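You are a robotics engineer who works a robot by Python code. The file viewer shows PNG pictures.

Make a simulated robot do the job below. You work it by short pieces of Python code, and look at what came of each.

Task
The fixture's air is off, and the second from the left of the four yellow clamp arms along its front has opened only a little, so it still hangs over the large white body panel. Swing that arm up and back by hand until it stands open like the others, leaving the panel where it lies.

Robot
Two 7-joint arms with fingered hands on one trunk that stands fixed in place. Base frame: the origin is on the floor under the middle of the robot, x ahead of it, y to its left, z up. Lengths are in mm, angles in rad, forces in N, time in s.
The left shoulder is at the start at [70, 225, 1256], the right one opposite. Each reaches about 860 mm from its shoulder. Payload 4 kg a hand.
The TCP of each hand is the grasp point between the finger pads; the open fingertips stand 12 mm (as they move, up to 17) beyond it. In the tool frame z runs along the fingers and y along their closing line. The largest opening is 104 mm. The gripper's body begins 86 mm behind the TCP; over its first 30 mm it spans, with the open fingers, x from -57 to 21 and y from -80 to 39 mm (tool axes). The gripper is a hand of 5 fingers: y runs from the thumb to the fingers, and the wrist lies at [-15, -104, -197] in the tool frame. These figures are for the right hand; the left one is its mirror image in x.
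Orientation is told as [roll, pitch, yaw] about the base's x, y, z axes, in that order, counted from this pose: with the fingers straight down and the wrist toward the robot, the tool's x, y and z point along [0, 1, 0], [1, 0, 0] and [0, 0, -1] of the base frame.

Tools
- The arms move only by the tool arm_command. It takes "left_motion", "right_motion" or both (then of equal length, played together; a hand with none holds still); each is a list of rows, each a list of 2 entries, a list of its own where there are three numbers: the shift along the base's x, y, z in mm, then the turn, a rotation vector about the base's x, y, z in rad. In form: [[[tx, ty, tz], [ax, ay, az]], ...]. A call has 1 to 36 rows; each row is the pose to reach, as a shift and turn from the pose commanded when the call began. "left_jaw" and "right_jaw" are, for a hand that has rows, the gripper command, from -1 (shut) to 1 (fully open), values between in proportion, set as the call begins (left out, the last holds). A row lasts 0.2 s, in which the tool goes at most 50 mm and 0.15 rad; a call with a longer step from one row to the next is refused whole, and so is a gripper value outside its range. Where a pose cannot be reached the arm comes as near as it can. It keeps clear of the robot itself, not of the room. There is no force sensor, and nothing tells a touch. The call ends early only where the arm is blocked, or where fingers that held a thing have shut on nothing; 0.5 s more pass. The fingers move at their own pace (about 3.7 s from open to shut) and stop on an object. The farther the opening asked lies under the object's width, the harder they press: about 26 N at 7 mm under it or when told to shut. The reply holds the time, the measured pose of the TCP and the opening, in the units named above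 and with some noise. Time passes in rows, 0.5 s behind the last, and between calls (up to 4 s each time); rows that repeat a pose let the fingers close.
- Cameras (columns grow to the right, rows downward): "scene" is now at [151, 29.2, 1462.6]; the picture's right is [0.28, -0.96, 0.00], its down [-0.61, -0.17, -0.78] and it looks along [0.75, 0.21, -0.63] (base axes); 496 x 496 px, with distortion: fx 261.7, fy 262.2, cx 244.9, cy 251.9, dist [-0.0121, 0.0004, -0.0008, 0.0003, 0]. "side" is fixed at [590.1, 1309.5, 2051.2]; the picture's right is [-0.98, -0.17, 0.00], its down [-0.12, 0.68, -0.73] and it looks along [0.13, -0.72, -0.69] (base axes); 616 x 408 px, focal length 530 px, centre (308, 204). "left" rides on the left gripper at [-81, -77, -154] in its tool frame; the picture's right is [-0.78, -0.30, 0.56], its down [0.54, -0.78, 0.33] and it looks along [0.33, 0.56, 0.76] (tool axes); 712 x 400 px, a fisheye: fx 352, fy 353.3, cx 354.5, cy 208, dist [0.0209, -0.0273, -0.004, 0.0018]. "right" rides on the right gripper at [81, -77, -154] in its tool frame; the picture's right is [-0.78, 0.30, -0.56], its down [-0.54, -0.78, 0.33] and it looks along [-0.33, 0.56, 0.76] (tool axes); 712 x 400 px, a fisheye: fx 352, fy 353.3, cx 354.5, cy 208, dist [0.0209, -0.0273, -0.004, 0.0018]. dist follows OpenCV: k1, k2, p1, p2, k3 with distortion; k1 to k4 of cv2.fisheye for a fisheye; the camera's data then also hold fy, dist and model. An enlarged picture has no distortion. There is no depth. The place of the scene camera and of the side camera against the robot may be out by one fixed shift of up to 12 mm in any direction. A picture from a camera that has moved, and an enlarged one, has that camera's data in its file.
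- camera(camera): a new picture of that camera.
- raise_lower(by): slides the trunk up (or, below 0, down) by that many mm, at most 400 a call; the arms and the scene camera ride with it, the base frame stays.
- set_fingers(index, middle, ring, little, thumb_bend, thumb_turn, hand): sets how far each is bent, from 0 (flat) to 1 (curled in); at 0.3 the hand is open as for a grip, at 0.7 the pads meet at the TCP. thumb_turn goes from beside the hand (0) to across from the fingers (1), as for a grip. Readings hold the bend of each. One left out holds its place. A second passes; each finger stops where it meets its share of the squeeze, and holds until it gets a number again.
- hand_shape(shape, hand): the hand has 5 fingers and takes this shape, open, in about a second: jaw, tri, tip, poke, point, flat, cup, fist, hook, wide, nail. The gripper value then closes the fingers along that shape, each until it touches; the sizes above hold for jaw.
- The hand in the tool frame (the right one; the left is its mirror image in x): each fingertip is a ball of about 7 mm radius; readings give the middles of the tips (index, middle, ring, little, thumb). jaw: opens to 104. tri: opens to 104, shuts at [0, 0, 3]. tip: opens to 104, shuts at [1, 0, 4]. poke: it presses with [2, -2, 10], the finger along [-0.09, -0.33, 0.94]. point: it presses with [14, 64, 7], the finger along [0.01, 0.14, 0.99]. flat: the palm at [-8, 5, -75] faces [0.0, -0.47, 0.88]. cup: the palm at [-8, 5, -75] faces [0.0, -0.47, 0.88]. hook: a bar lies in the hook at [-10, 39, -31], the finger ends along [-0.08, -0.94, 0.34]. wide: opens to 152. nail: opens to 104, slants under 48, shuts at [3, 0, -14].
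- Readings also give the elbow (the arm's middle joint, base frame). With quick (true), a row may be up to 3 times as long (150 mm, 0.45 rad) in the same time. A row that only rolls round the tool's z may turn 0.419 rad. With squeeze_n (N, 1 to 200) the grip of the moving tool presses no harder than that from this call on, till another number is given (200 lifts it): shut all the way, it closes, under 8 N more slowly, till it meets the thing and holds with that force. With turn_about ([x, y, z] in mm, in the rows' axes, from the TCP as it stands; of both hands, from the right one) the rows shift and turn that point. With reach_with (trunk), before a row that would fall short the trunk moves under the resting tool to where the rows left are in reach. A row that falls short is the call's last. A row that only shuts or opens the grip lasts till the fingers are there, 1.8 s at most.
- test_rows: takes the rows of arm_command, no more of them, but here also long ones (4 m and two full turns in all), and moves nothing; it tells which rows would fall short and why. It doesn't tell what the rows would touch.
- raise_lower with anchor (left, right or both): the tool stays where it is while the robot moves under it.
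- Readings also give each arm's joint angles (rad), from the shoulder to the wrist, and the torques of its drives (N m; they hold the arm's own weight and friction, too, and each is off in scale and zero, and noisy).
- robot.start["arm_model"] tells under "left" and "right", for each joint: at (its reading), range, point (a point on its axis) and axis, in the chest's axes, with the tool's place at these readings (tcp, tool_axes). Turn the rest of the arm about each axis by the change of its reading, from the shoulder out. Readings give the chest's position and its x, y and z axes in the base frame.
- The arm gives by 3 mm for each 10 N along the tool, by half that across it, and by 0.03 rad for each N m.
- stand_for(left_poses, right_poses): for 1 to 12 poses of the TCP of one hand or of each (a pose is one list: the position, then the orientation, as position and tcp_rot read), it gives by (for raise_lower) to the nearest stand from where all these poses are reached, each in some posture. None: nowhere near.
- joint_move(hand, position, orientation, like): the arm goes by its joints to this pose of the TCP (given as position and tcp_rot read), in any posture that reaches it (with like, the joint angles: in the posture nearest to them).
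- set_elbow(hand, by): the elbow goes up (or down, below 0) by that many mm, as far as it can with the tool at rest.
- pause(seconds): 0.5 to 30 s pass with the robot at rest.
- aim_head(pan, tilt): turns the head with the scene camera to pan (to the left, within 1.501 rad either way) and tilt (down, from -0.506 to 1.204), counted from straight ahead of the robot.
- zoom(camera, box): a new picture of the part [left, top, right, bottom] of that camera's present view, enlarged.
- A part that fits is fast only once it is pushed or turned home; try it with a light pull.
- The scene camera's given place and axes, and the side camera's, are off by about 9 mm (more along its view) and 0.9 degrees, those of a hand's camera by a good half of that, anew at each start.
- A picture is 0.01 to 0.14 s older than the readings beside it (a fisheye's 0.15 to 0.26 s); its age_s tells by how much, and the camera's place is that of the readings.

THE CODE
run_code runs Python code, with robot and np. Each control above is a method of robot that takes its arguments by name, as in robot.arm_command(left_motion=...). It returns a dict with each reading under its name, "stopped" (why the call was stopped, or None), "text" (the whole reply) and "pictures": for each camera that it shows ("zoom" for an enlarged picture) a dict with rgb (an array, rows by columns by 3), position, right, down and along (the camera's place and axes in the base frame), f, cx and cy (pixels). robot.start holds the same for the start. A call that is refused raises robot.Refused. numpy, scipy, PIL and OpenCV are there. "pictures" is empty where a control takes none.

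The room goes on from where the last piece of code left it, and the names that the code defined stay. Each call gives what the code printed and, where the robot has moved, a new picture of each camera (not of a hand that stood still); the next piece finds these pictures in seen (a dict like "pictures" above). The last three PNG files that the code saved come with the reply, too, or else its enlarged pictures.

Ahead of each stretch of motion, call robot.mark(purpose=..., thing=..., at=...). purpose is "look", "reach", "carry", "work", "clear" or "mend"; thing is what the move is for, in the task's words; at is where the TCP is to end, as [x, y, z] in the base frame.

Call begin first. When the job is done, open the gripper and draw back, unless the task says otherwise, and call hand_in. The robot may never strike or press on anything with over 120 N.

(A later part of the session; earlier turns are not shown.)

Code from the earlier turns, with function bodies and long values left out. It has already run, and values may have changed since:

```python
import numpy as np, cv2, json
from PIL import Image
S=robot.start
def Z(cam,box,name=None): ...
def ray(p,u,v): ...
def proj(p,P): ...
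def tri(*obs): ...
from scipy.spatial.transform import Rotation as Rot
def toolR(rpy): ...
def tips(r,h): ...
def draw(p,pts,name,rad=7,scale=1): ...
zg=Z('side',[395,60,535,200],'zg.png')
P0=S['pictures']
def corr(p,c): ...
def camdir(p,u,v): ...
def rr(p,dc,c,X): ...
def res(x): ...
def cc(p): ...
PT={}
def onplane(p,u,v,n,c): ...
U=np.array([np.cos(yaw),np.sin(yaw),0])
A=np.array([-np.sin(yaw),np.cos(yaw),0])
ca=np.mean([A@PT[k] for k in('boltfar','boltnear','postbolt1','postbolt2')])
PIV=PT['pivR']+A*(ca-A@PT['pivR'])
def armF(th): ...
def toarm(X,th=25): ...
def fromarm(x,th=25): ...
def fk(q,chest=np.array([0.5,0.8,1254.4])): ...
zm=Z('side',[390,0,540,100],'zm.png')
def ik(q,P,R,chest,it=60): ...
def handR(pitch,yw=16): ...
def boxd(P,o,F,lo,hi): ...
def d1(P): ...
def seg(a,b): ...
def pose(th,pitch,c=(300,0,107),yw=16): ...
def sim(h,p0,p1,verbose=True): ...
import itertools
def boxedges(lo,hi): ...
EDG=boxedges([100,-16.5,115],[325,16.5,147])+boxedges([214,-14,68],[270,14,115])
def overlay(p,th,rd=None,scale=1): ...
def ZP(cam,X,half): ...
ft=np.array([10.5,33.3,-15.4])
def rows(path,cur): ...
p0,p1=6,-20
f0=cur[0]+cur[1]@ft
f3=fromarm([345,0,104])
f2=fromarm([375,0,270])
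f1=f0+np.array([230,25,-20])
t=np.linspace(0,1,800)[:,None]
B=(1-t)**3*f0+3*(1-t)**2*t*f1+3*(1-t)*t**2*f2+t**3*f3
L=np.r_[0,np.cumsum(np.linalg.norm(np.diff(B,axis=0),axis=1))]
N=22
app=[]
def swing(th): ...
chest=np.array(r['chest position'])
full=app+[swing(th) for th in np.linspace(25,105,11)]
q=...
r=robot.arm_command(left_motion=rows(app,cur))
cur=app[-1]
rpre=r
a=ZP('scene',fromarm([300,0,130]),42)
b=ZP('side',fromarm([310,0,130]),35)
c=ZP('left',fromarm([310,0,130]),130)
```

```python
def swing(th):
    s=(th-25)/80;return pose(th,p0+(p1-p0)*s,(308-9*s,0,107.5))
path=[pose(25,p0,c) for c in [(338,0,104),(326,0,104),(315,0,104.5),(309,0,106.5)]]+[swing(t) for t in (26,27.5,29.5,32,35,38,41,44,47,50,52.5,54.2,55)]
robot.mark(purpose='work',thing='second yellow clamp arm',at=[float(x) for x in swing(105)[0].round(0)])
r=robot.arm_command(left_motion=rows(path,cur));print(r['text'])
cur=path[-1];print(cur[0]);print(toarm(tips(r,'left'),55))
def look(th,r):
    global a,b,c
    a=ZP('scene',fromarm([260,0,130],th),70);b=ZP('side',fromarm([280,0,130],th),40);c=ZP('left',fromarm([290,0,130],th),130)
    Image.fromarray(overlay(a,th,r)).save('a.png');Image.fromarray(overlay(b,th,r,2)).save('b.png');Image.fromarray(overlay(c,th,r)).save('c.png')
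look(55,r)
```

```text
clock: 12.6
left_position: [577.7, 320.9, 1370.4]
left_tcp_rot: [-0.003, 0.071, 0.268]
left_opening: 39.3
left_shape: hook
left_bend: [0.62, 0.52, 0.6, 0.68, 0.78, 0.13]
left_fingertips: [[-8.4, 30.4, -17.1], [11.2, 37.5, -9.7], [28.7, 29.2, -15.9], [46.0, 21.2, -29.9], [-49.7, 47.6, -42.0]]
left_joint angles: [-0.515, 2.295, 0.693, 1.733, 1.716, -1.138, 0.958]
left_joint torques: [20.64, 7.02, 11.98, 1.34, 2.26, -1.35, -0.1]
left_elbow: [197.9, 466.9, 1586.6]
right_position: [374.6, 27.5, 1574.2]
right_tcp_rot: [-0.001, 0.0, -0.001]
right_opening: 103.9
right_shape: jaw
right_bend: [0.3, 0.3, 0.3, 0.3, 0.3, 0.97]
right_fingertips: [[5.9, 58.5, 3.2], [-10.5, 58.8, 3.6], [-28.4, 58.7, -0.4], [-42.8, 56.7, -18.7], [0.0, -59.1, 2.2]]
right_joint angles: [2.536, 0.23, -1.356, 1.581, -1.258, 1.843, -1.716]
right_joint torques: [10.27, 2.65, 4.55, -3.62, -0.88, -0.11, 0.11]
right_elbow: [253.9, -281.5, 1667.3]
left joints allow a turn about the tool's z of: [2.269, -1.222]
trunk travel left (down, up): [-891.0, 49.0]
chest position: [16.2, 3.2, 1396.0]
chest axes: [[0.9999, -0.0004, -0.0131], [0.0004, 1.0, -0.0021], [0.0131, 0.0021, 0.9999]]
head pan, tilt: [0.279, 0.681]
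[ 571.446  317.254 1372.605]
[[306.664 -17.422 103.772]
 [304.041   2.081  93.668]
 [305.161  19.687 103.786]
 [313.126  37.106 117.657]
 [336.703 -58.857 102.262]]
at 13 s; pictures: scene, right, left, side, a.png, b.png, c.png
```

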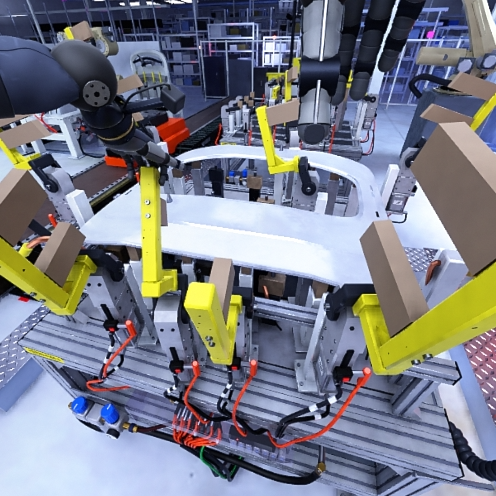

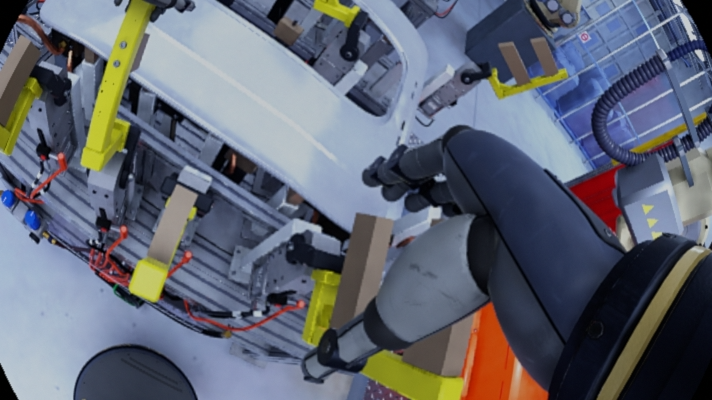

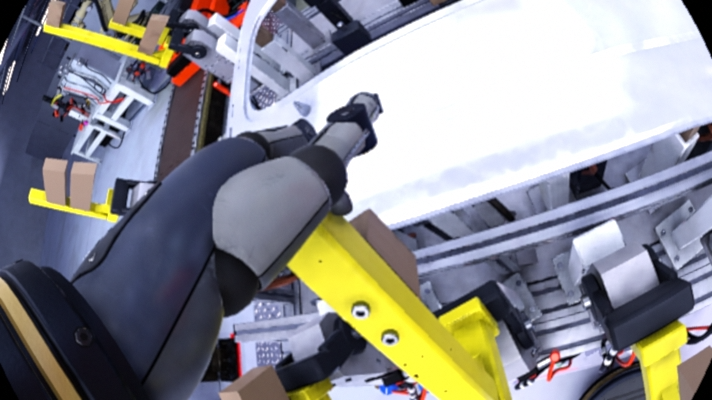

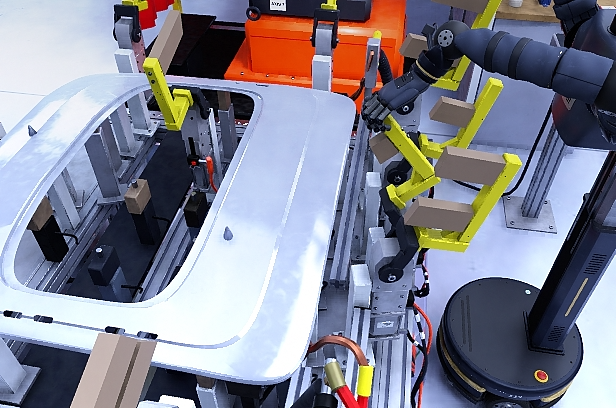

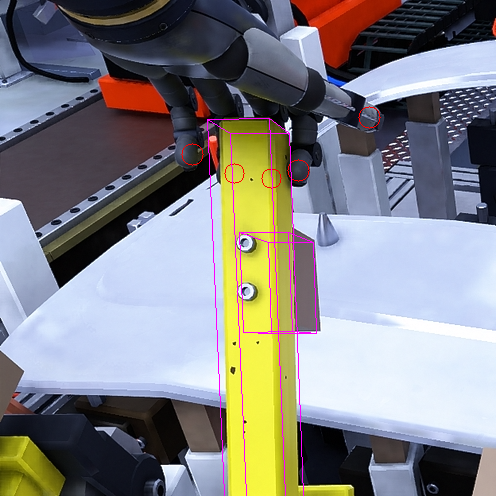

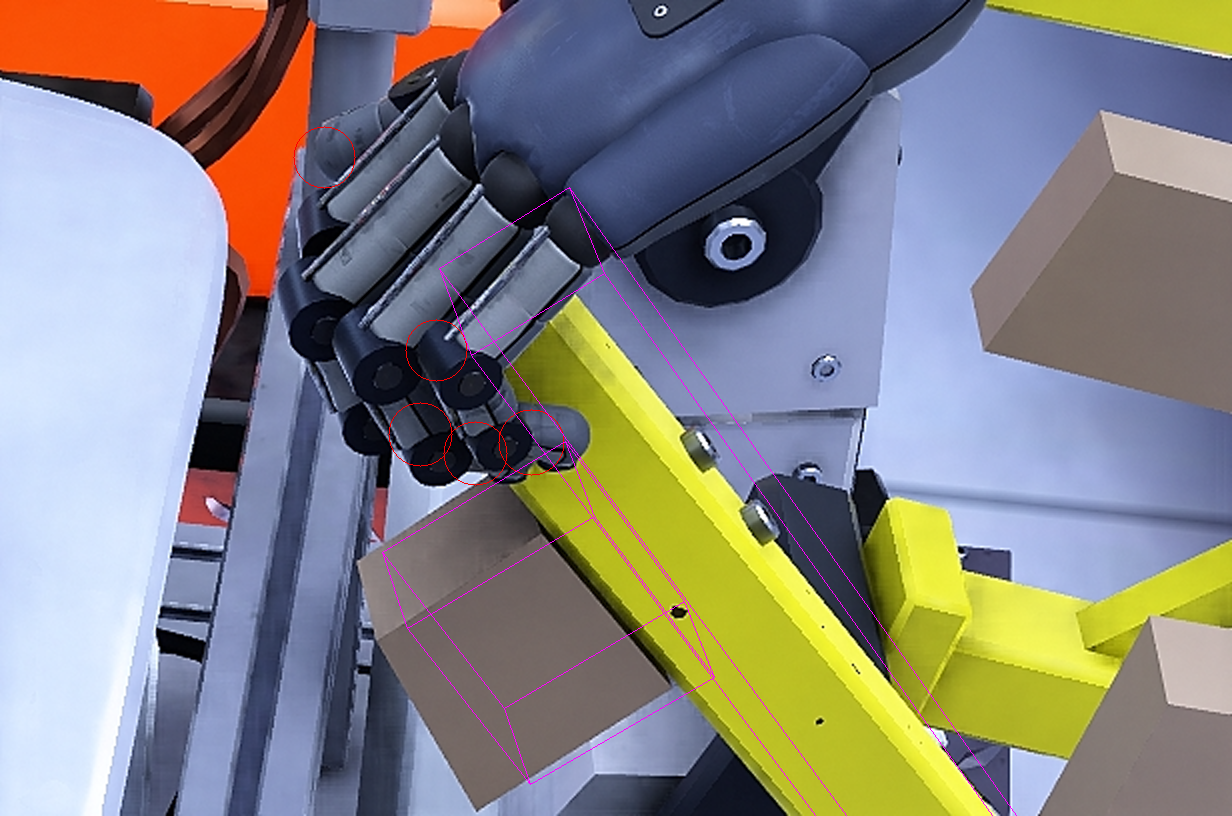

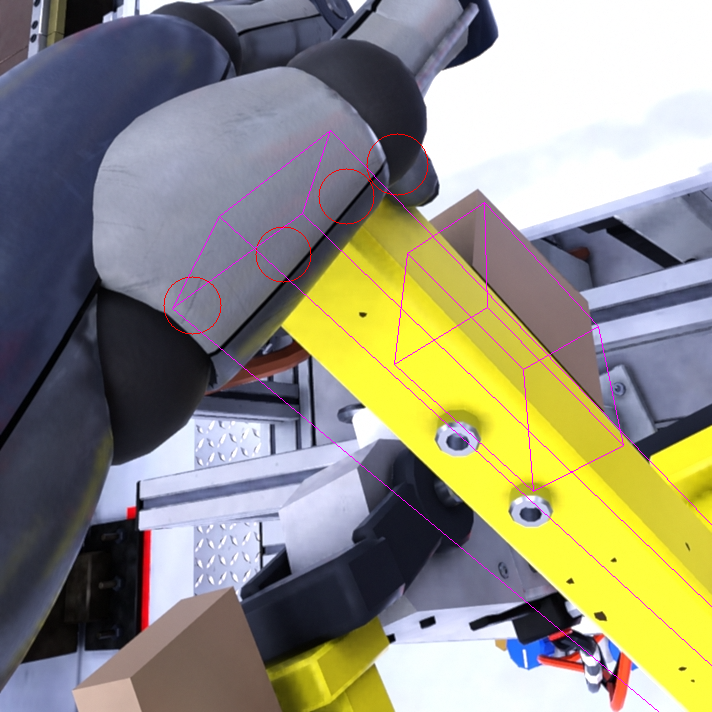

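```python
k=robot.camera(camera='left');print(k['text']);pl=k['pictures']['left'];print(pl['position'],c['position'],r['pictures'].get('left',{}).get('position'),cur[0]+cur[1]@np.array([-81.3,-77.3,-155.5]))
print(robot.camera(camera='scene')['pictures']['scene']['position'],r['pictures'].get('scene',{}).get('position'))
def ang(X,loc): 
    d=X-PIV;return np.degrees(np.arctan2(d[2],d@U)-np.arctan2(loc[2],loc[0])),np.hypot(d[2],d@U)-np.hypot(loc[0],loc[2]),d@A
for o,loc in [([(a,246,242),(b,354,223),(c,456,440)],toarm(PT['boltfar'])),([(a,247,292),(b,384,259),(c,529,513)],toarm(PT['boltnear']))]:
    X,e=tri(*[(cc(p),u,v) for p,u,v in o]);print(X,e,ang(X,loc))
print(robot.test_rows(left_motion=[[[0,0,0],[0,0,0]]])['text'],tips(r,'left'))
# rough force from wrist/elbow torques
def grav(q):
    p,R,pts,ax=fk(q);g=np.array([0,0,9.81e-3])
    cols=[]
    for X,n in [((pts[1]+pts[3])/2,3),((pts[3]+pts[5])/2,5),(pts[5]+0.45*(p-pts[5]),7)]:
        t=np.einsum('ij,ij->i',ax,np.cross(X-pts,g));t[n:]=0;cols.append(t)
    return np.array(cols).T
G=np.vstack([grav(np.array(x['left_joint angles'])) for x in (S,rpre)]);T=np.r_[S['left_joint torques'],rpre['left_joint torques']]
mm=np.linalg.lstsq(G,T,rcond=None)[0];print(mm,G@mm-T)
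def force(r):
    q=np.array(r['left_joint angles']);p,R,pts,ax=fk(q);t=np.array(r['left_joint torques'])-grav(q)@mm
    J=np.cross(ax,p+R@ft-pts)/1000;w=np.array([.3,.3,.5,1,2,2,2])
    return np.linalg.lstsq(J*w[:,None],t*w,rcond=None)[0]
print(force(r),force(r)@armF(53))
```

```text
taken
[ 529.3  225.4 1531.3] [ 529.3  225.4 1531.3] None [ 529.485  220.645 1532.827]
[ 150.1   29.8 1602.4] None
[ 551.   323.5 1369.4] [0.4, 1.2, 0.8] (np.float64(52.696323573814276), np.float64(0.10725003765628571), np.float64(1.1400623219636525))
[ 535.3  319.1 1348.6] [0.5, 0.8, 0.9] (np.float64(52.73684153154751), np.float64(-0.06059948065495746), np.float64(1.2380173461619715))
every row is in reach
left fingertips at the last pose, as now bent (base frame): [[604.0, 316.0, 1390.0], [604.0, 337.0, 1382.0], [591.0, 353.0, 1388.0], [581.0, 368.0, 1402.0], [634.0, 283.0, 1412.0]] [[ 610.323  321.201 1385.325]
 [ 611.458  341.815 1377.382]
 [ 599.256  356.631 1384.103]
 [ 587.923  371.503 1398.583]
 [ 639.496  286.461 1409.066]]
[4.797 1.083 2.181] [-0.234  1.343 -1.155 -2.593  0.175  0.285  0.107 -1.524  0.8   -0.746
 -2.506  0.292  0.27   0.068]
[-25.464  -8.292   7.857] [-9.831 -0.952 26.102]
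at 13 s; pictures: scene, side
```

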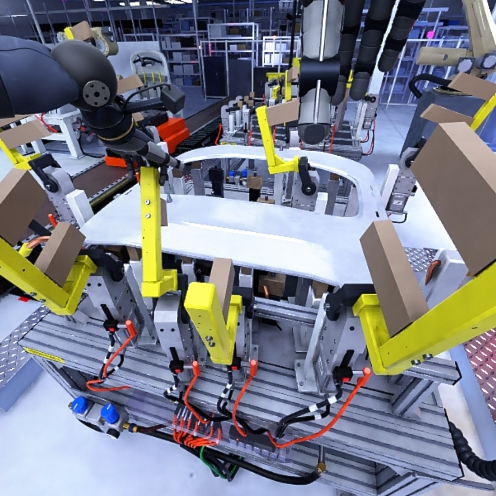

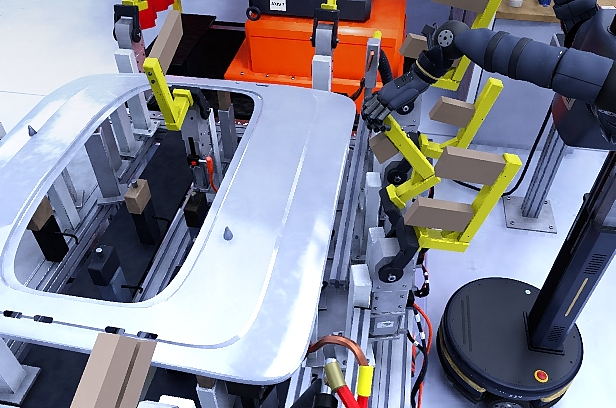

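```python
r55=r
r=robot.pause(seconds=0.5);print(r['text']);print(toarm(tips(r,'left'),52.7));print(force(r)@armF(52.7))
a=ZP('scene',fromarm([300,0,130],52.7),41);b=ZP('side',fromarm([290,0,130],52.7),34);c=ZP('right',fromarm([290,0,130],52.7),60)
Image.fromarray(overlay(a,52.7,r,2)).save('a.png');Image.fromarray(overlay(b,52.7,r,2)).save('b.png');Image.fromarray(overlay(c,52.7,r)).save('c.png')
```

```text
clock: 13.3
left_position: [572.4, 319.3, 1371.9]
left_tcp_rot: [-0.003, 0.068, 0.277]
left_opening: 37.8
left_shape: hook
left_bend: [0.68, 0.57, 0.65, 0.68, 0.78, 0.13]
left_fingertips: [[-10.4, 27.0, -17.5], [9.9, 32.5, -12.2], [28.3, 25.5, -16.7], [46.0, 21.2, -29.9], [-49.7, 47.6, -42.0]]
left_joint angles: [-0.557, 2.325, 0.7, 1.688, 1.726, -1.126, 0.949]
left_joint torques: [17.94, 7.67, 11.63, -2.52, 0.02, 0.53, 0.1]
left_elbow: [206.8, 455.9, 1585.7]
right_position: [374.9, 27.1, 1573.9]
right_tcp_rot: [0.001, 0.002, -0.001]
right_opening: 103.9
right_shape: jaw
right_bend: [0.3, 0.3, 0.3, 0.3, 0.3, 0.97]
right_fingertips: [[5.9, 58.5, 3.2], [-10.5, 58.8, 3.6], [-28.4, 58.7, -0.4], [-42.8, 56.7, -18.7], [0.0, -59.1, 2.2]]
right_joint angles: [2.506, 0.225, -1.377, 1.548, -1.285, 1.829, -1.752]
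right_joint torques: [10.89, 3.57, 4.93, -3.08, -0.85, 0.0, 0.16]
right_elbow: [261.9, -279.3, 1660.9]
trunk travel left (down, up): [-891.0, 49.0]
chest position: [0.5, 1.2, 1395.6]
chest axes: [[1.0, 0.0009, -0.0007], [-0.0009, 1.0, -0.0011], [0.0007, 0.0011, 1.0]]
head pan, tilt: [0.281, 0.681]
[[298.65  -19.207 124.405]
 [297.23    1.066 116.826]
 [297.112  19.494 125.084]
 [305.744  37.241 135.88 ]
 [330.488 -58.483 120.832]]
[-1.383 -2.516  8.826]
at 13 s; pictures: scene, right, side, a.png, b.png, c.png
```

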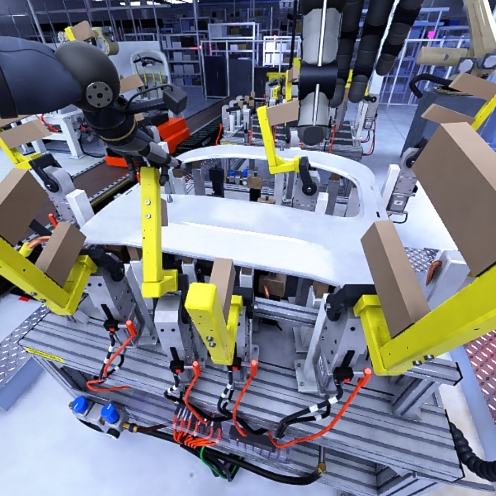

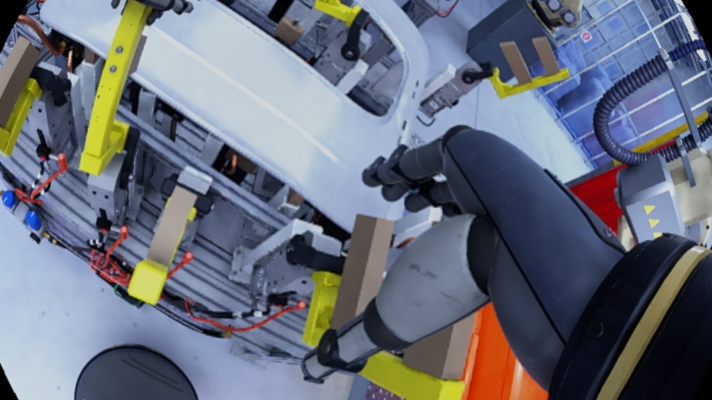

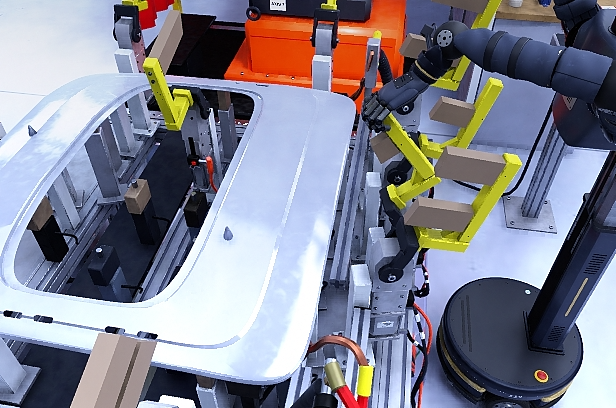

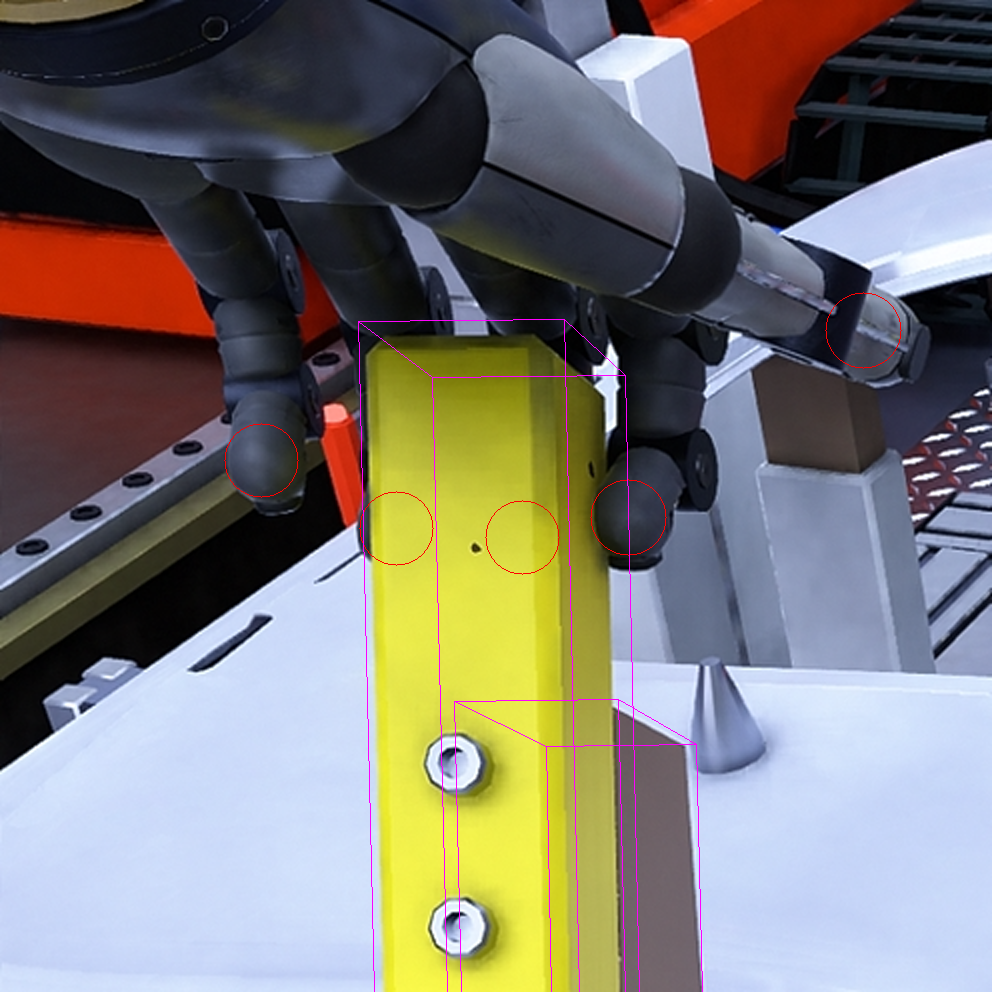

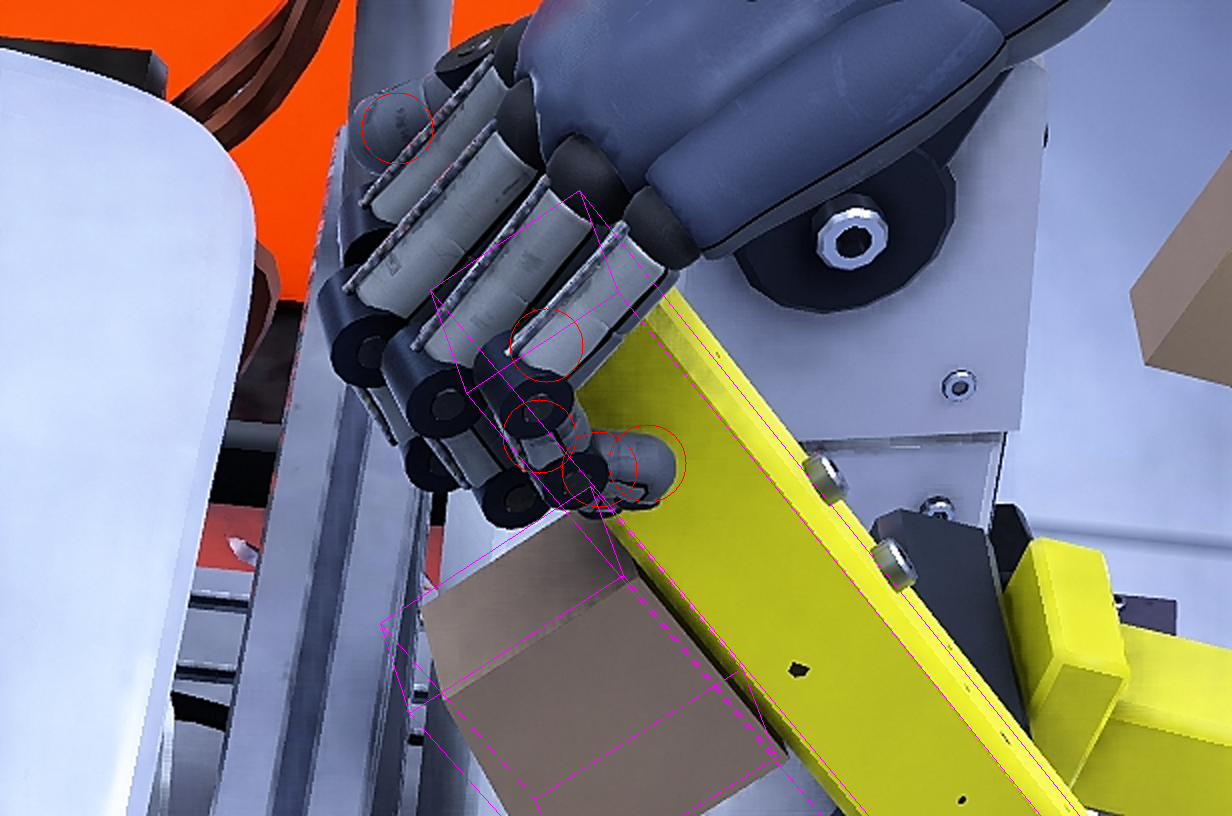

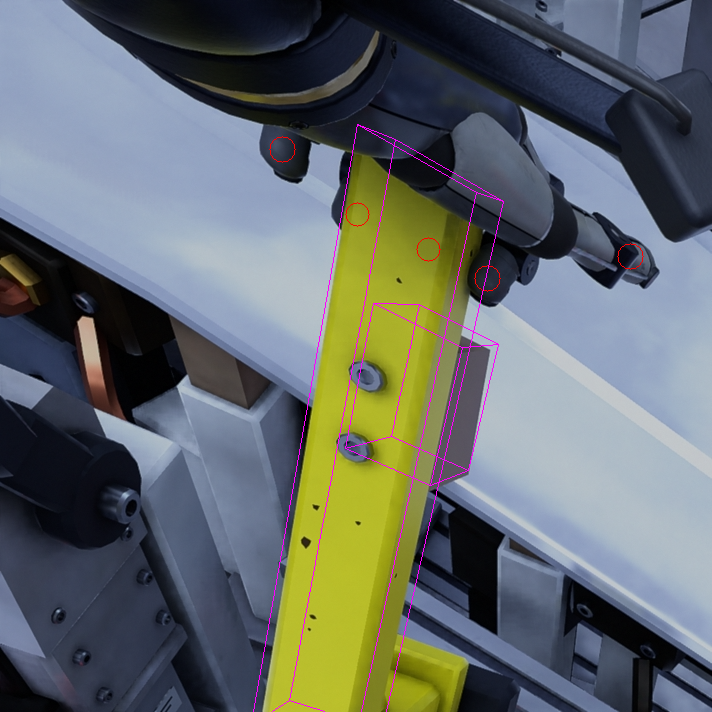

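```python
fm=np.array([9.5,36.8,-10.3]);c0=toarm(cur[0]+cur[1]@fm,52.7);pc0=p0+(p1-p0)*30/80;print(c0,pc0)
def swing2(th):
    s=(th-52.7)/(105-52.7);R=handR(pc0+(-19-pc0)*s)
    return fromarm(c0+(np.array([296,0,114.5])-c0)*s,th)-R@fm,R
v=np.r_[.25,.5,.75,np.ones(28),.85,.7,.5,.35,.15];ths=52.7+np.cumsum(v)/v.sum()*(105-52.7)
path=[swing2(t) for t in ths]
t=robot.test_rows(left_motion=rows(path,cur))['text'];print(t)
if t.startswith('every row'):
    robot.mark(purpose='work',thing='second yellow clamp arm',at=[float(x) for x in path[-1][0].round(0)])
    r=robot.arm_command(left_motion=rows(path,cur));print(r['text'])
    cur=path[-1];print(cur[0]);print(toarm(tips(r,'left'),105));print(force(r)@armF(105))
    look(105,r)
```

```text
[297.749  -1.    113.903] -3.75
every row is in reach
left fingertips at the last pose, as now bent (base frame): [[337.0, 241.0, 1342.0], [335.0, 261.0, 1335.0], [324.0, 278.0, 1342.0], [320.0, 294.0, 1356.0], [375.0, 210.0, 1358.0]]
clock: 21.0
left_position: [312.5, 244.2, 1332.3]
left_tcp_rot: [-0.007, 0.327, 0.272]
left_opening: 40.1
left_shape: hook
left_bend: [0.6, 0.5, 0.59, 0.68, 0.78, 0.13]
left_fingertips: [[-8.7, 32.0, -15.8], [9.8, 39.5, -11.5], [29.7, 29.4, -15.9], [46.0, 21.2, -29.9], [-49.7, 47.6, -42.0]]
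left_joint angles: [-0.124, 2.042, 0.705, 2.454, 1.97, -1.45, 1.368]
left_joint torques: [8.0, 7.68, 7.62, -1.1, 2.59, -0.26, 0.0]
left_elbow: [103.9, 513.6, 1553.7]
right_position: [377.7, 26.5, 1572.8]
right_tcp_rot: [0.0, 0.005, -0.002]
right_opening: 103.9
right_shape: jaw
right_bend: [0.3, 0.3, 0.3, 0.3, 0.3, 0.97]
right_fingertips: [[5.9, 58.5, 3.2], [-10.5, 58.8, 3.6], [-28.4, 58.7, -0.4], [-42.8, 56.7, -18.7], [0.0, -59.1, 2.2]]
right_joint angles: [2.506, 0.227, -1.377, 1.55, -1.285, 1.829, -1.752]
right_joint torques: [10.36, 3.34, 4.91, -3.77, -0.94, -0.11, 0.07]
right_elbow: [260.2, -283.1, 1659.3]
left joints allow a turn about the tool's z of: [4.189, -1.745]
trunk travel left (down, up): [-891.0, 49.0]
chest position: [5.3, 2.2, 1395.9]
chest axes: [[1.0, 0.0001, -0.0038], [-0.0001, 1.0, -0.0012], [0.0038, 0.0012, 1.0]]
head pan, tilt: [0.281, 0.681]
[ 304.143  241.646 1333.121]
[[300.419 -18.194 107.183]
 [292.536   0.234 103.277]
 [301.651  20.223 109.17 ]
 [317.721  36.644 108.163]
 [313.858 -59.178  79.787]]
[ 7.242 -0.42  14.437]
at 21 s; pictures: scene, right, left, side, a.png, b.png, c.png
```

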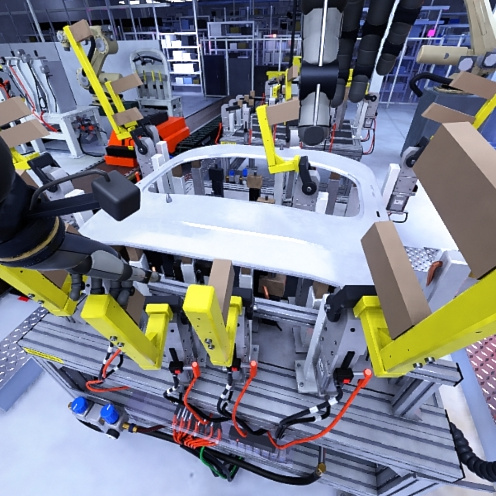

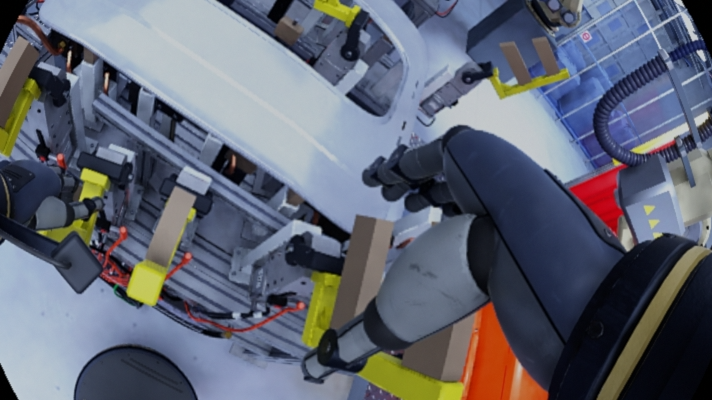

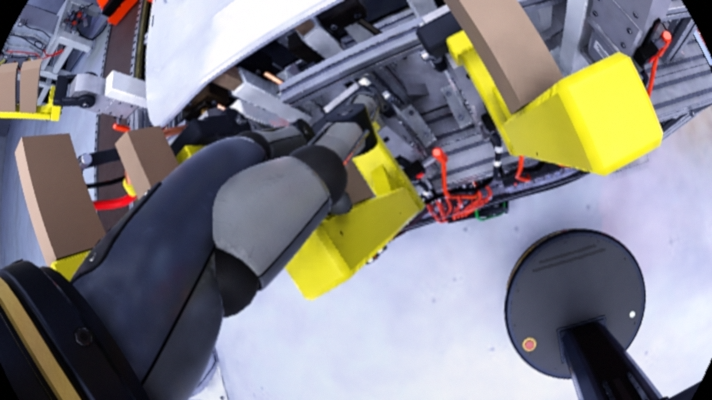

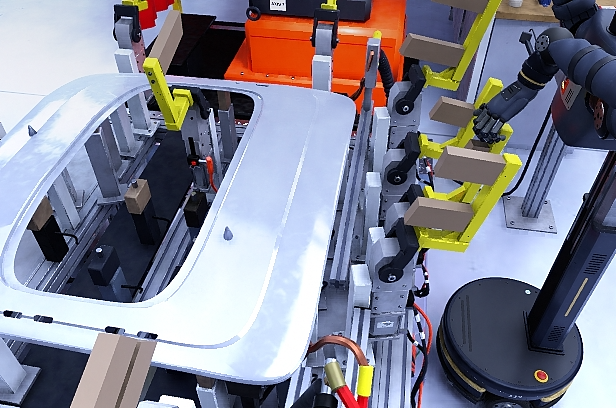

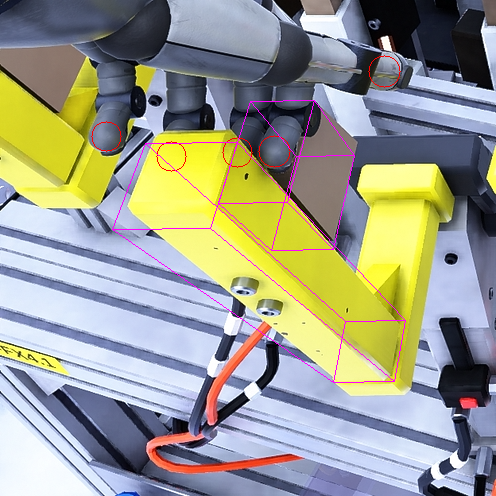

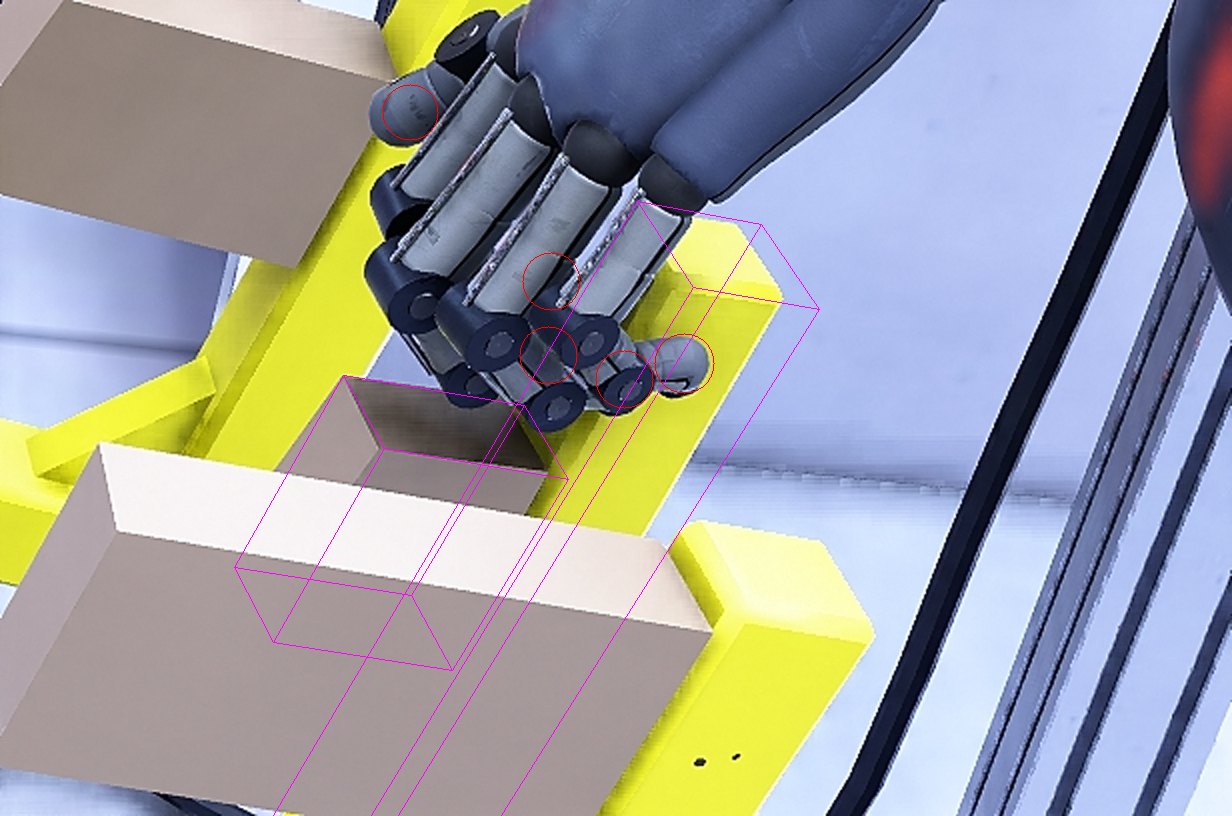

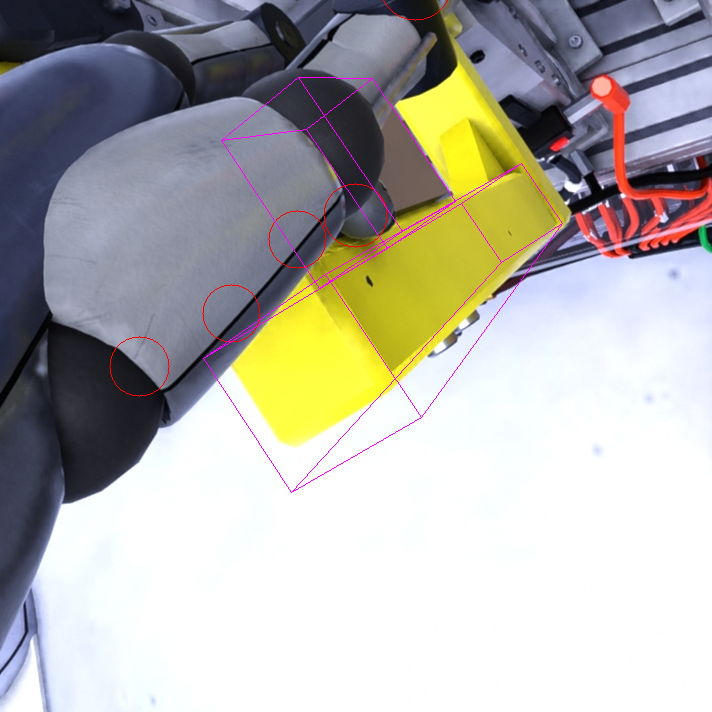

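```python
for (u,v),loc in [((243,286),toarm(PT['boltfar'])),((269,307),toarm(PT['boltnear']))]:
    print(ang(onplane(a,u,v,A,ca+1),loc))
X,e=tri((cc(a),129,192),(cc(b),391,150),(cc(c),289,447));print(X,e,ang(X,[321,14,146]))
X,e=tri((cc(a),219,197),(cc(b),369,112),(cc(c),390,385));print(X,e,ang(X,[321,-14,146]))
print(c['position'],a['position'],cur[0]+cur[1]@np.array([-81.3,-77.3,-155.5]))
s1=Z('side',[420,70,530,255],None);s1['cam']='side'
Image.fromarray(cv2.resize(s1['rgb'],None,fx=2,fy=2,interpolation=cv2.INTER_CUBIC)).save('s1.png')
s2=Z('scene',[70,240,250,420],None);s2['cam']='scene'
Image.fromarray(cv2.resize(s2['rgb'],None,fx=2,fy=2,interpolation=cv2.INTER_CUBIC)).save('s2.png')
```

```text
(np.float64(103.82022891508677), np.float64(-1.9486657782188104), np.float64(0.9999999999999792))
(np.float64(103.86187908687586), np.float64(-2.985368586670461), np.float64(1.0000000000000129))
[ 305.9  266.2 1353.2] [3.4, 1.8, 2.8] (np.float64(103.44474487359919), np.float64(0.43498691255427957), np.float64(13.61848305544447))
[ 312.9  238.2 1353.2] [2.5, 2.0, 0.6] (np.float64(103.57116547580202), np.float64(1.0434138153828485), np.float64(-15.226305921547452))
[ 311.3  160.7 1502.9] [ 156.4   30.9 1602. ] [ 304.96   157.304 1505.316]
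at 21 s; pictures: s1.png, s2.png
```

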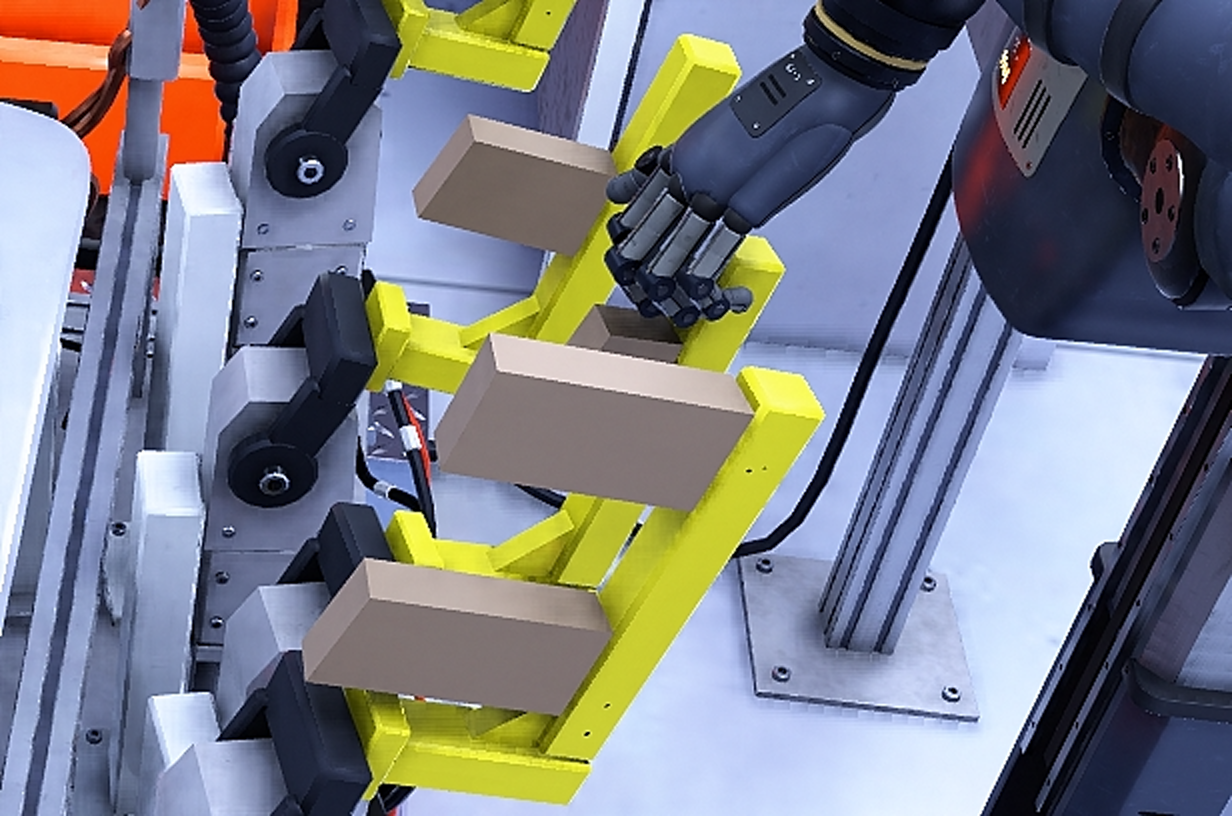

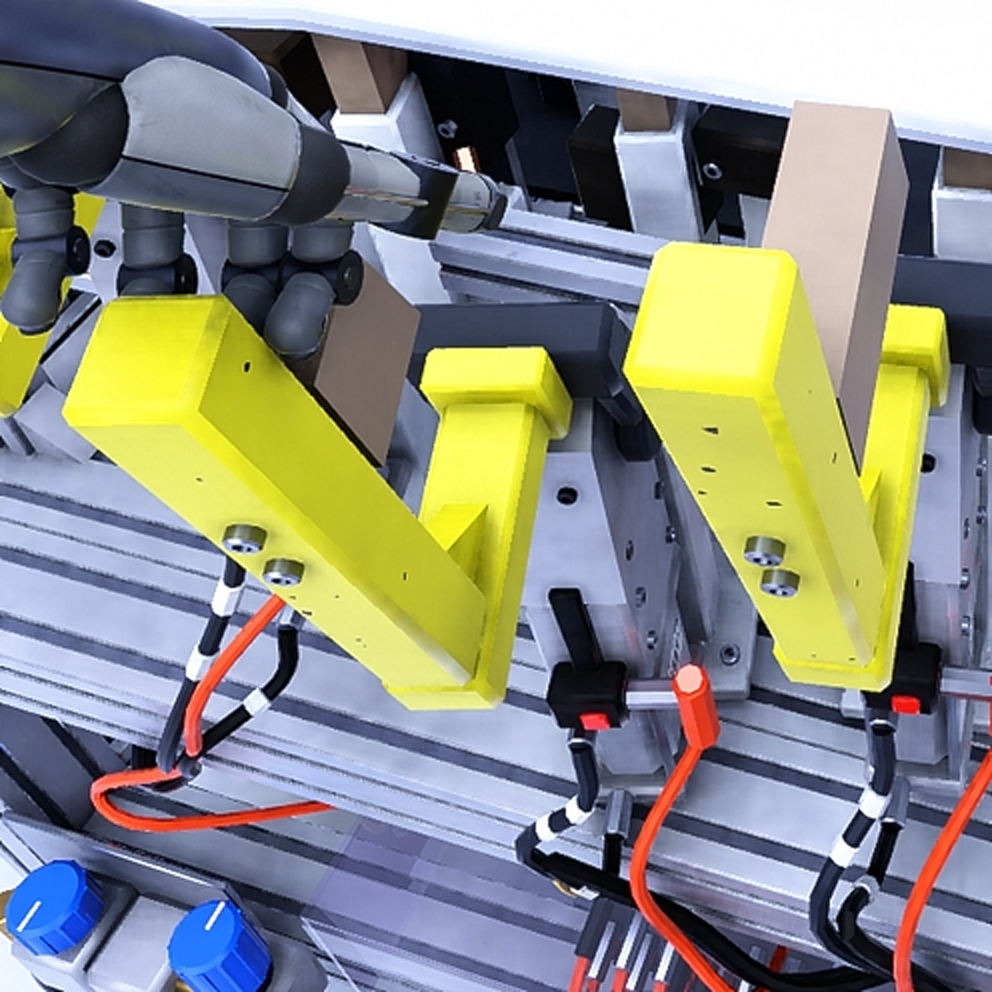

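```python
from scipy.ndimage import map_coordinates
def edgeplane(p,segs,sc=2):
    im=p['rgb'].astype(float);Y=np.minimum(im[...,0],im[...,1])-im[...,2];D=[]
    for a_,b_ in segs:
        a_=(np.array(a_)+.5)/sc-.5;b_=(np.array(b_)+.5)/sc-.5;t=(b_-a_)/np.linalg.norm(b_-a_);n=np.array([-t[1],t[0]]);o=np.linspace(-4,4,81)
        for s in np.linspace(.08,.92,30):
            m=a_+s*(b_-a_);pr=map_coordinates(Y,[(m[1]+o*n[1]),(m[0]+o*n[0])],order=1)
            h=(pr[:8].mean()+pr[-8:].mean())/2;x=m+n*o[np.argmin(abs(pr-h))];D.append(ray(cc(p),*x)[1])
    D=np.array(D);n=np.linalg.svd(D)[2][-1];e=abs(D@n);D=D[e<=np.percentile(e,80)];return np.linalg.svd(D)[2][-1]
def bardir(n1,n2):
    d=np.cross(n1,n2);d/=np.linalg.norm(d)*np.sign(d[2]);return 90+np.degrees(np.arccos(d[2])),np.degrees(np.arctan2(-d[1],-d[0]))
n2=edgeplane(s1,[((783,272),(733,365)),((645,507),(598,586))])
print('bar2',bardir(n2,edgeplane(s2,[((70,424),(385,683))])),bardir(n2,A))
n3=edgeplane(zg,[((419,78),(313,256))],1)
print('bar3',bardir(n3,edgeplane(s2,[((628,382),(778,648))])))
n1=edgeplane(s1,[((823,417),(594,758))]);print('bar1',bardir(n1,A))
n4=edgeplane(zm,[((289,331),(428,63))],1);print('bar4',bardir(n4,A))
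```

```text
bar2 (np.float64(101.07227972891201), np.float64(-18.92741607236849)) (np.float64(104.02021916251516), np.float64(15.999999999999996))
bar3 (np.float64(105.12226963535055), np.float64(7.2315347047210325))
bar1 (np.float64(105.36634901105842), np.float64(15.999999999999996))
bar4 (np.float64(105.48093843123078), np.float64(15.999999999999996))
at 21 s; pictures: none, as the robot has not moved
```

```python
path=[swing2(t) for t in (105.3,105.8,106.25,106.5)]
t=robot.test_rows(left_motion=rows(path,cur))['text'];print(t)
if t.startswith('every row'):
    robot.mark(purpose='work',thing='second yellow clamp arm',at=[float(x) for x in path[-1][0].round(0)])
    r=robot.arm_command(left_motion=rows(path,cur));print(r['text'])
    cur=path[-1];print(cur[0]);print(toarm(tips(r,'left'),105));print(force(r)@armF(105))
    s1=Z('side',[420,70,530,255],None);s1['cam']='side'
    print('bar2',bardir(edgeplane(s1,[((799,279),(747,370)),((655,512),(607,588))]),A))
    look(105,r)
```

```text
every row is in reach
left fingertips at the last pose, as now bent (base frame): [[334.0, 241.0, 1334.0], [335.0, 261.0, 1326.0], [322.0, 278.0, 1334.0], [314.0, 292.0, 1351.0], [369.0, 208.0, 1353.0]]
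clock: 22.3
left_position: [306.6, 243.0, 1328.2]
left_tcp_rot: [-0.003, 0.334, 0.277]
left_opening: 40.1
left_shape: hook
left_bend: [0.59, 0.5, 0.58, 0.68, 0.78, 0.13]
left_fingertips: [[-8.7, 32.8, -17.1], [9.8, 39.5, -11.5], [29.8, 30.2, -15.6], [46.0, 21.2, -29.9], [-49.7, 47.6, -42.0]]
left_joint angles: [-0.12, 2.042, 0.702, 2.475, 1.977, -1.449, 1.388]
left_joint torques: [6.97, 8.03, 7.0, -0.73, 3.14, -0.26, -0.06]
left_elbow: [103.9, 513.6, 1553.7]
right_position: [377.7, 26.5, 1572.9]
right_tcp_rot: [0.0, 0.005, -0.002]
right_opening: 103.9
right_shape: jaw
right_bend: [0.3, 0.3, 0.3, 0.3, 0.3, 0.97]
right_fingertips: [[5.9, 58.5, 3.2], [-10.5, 58.8, 3.6], [-28.4, 58.7, -0.4], [-42.8, 56.7, -18.7], [0.0, -59.1, 2.2]]
right_joint angles: [2.506, 0.227, -1.375, 1.55, -1.285, 1.829, -1.752]
right_joint torques: [10.79, 2.44, 4.53, -3.44, -0.97, -0.11, 0.12]
right_elbow: [260.2, -283.1, 1659.3]
left joints allow a turn about the tool's z of: [4.189, -1.745]
trunk travel left (down, up): [-891.0, 49.0]
chest position: [5.4, 2.2, 1396.0]
chest axes: [[1.0, -0.0001, -0.0038], [0.0001, 1.0, -0.0012], [0.0038, 0.0012, 1.0]]
head pan, tilt: [0.281, 0.681]
[ 297.764  239.847 1328.371]
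[[298.352 -17.607 112.66 ]
 [289.9     0.866 110.248]
 [298.451  20.895 115.635]
 [315.288  37.147 115.052]
 [310.782 -58.582  86.457]]
[ 7.344 -0.692 16.388]
bar2 (np.float64(104.23743867778182), np.float64(16.0))
at 22 s; pictures: scene, left, side, a.png, b.png, c.png
```

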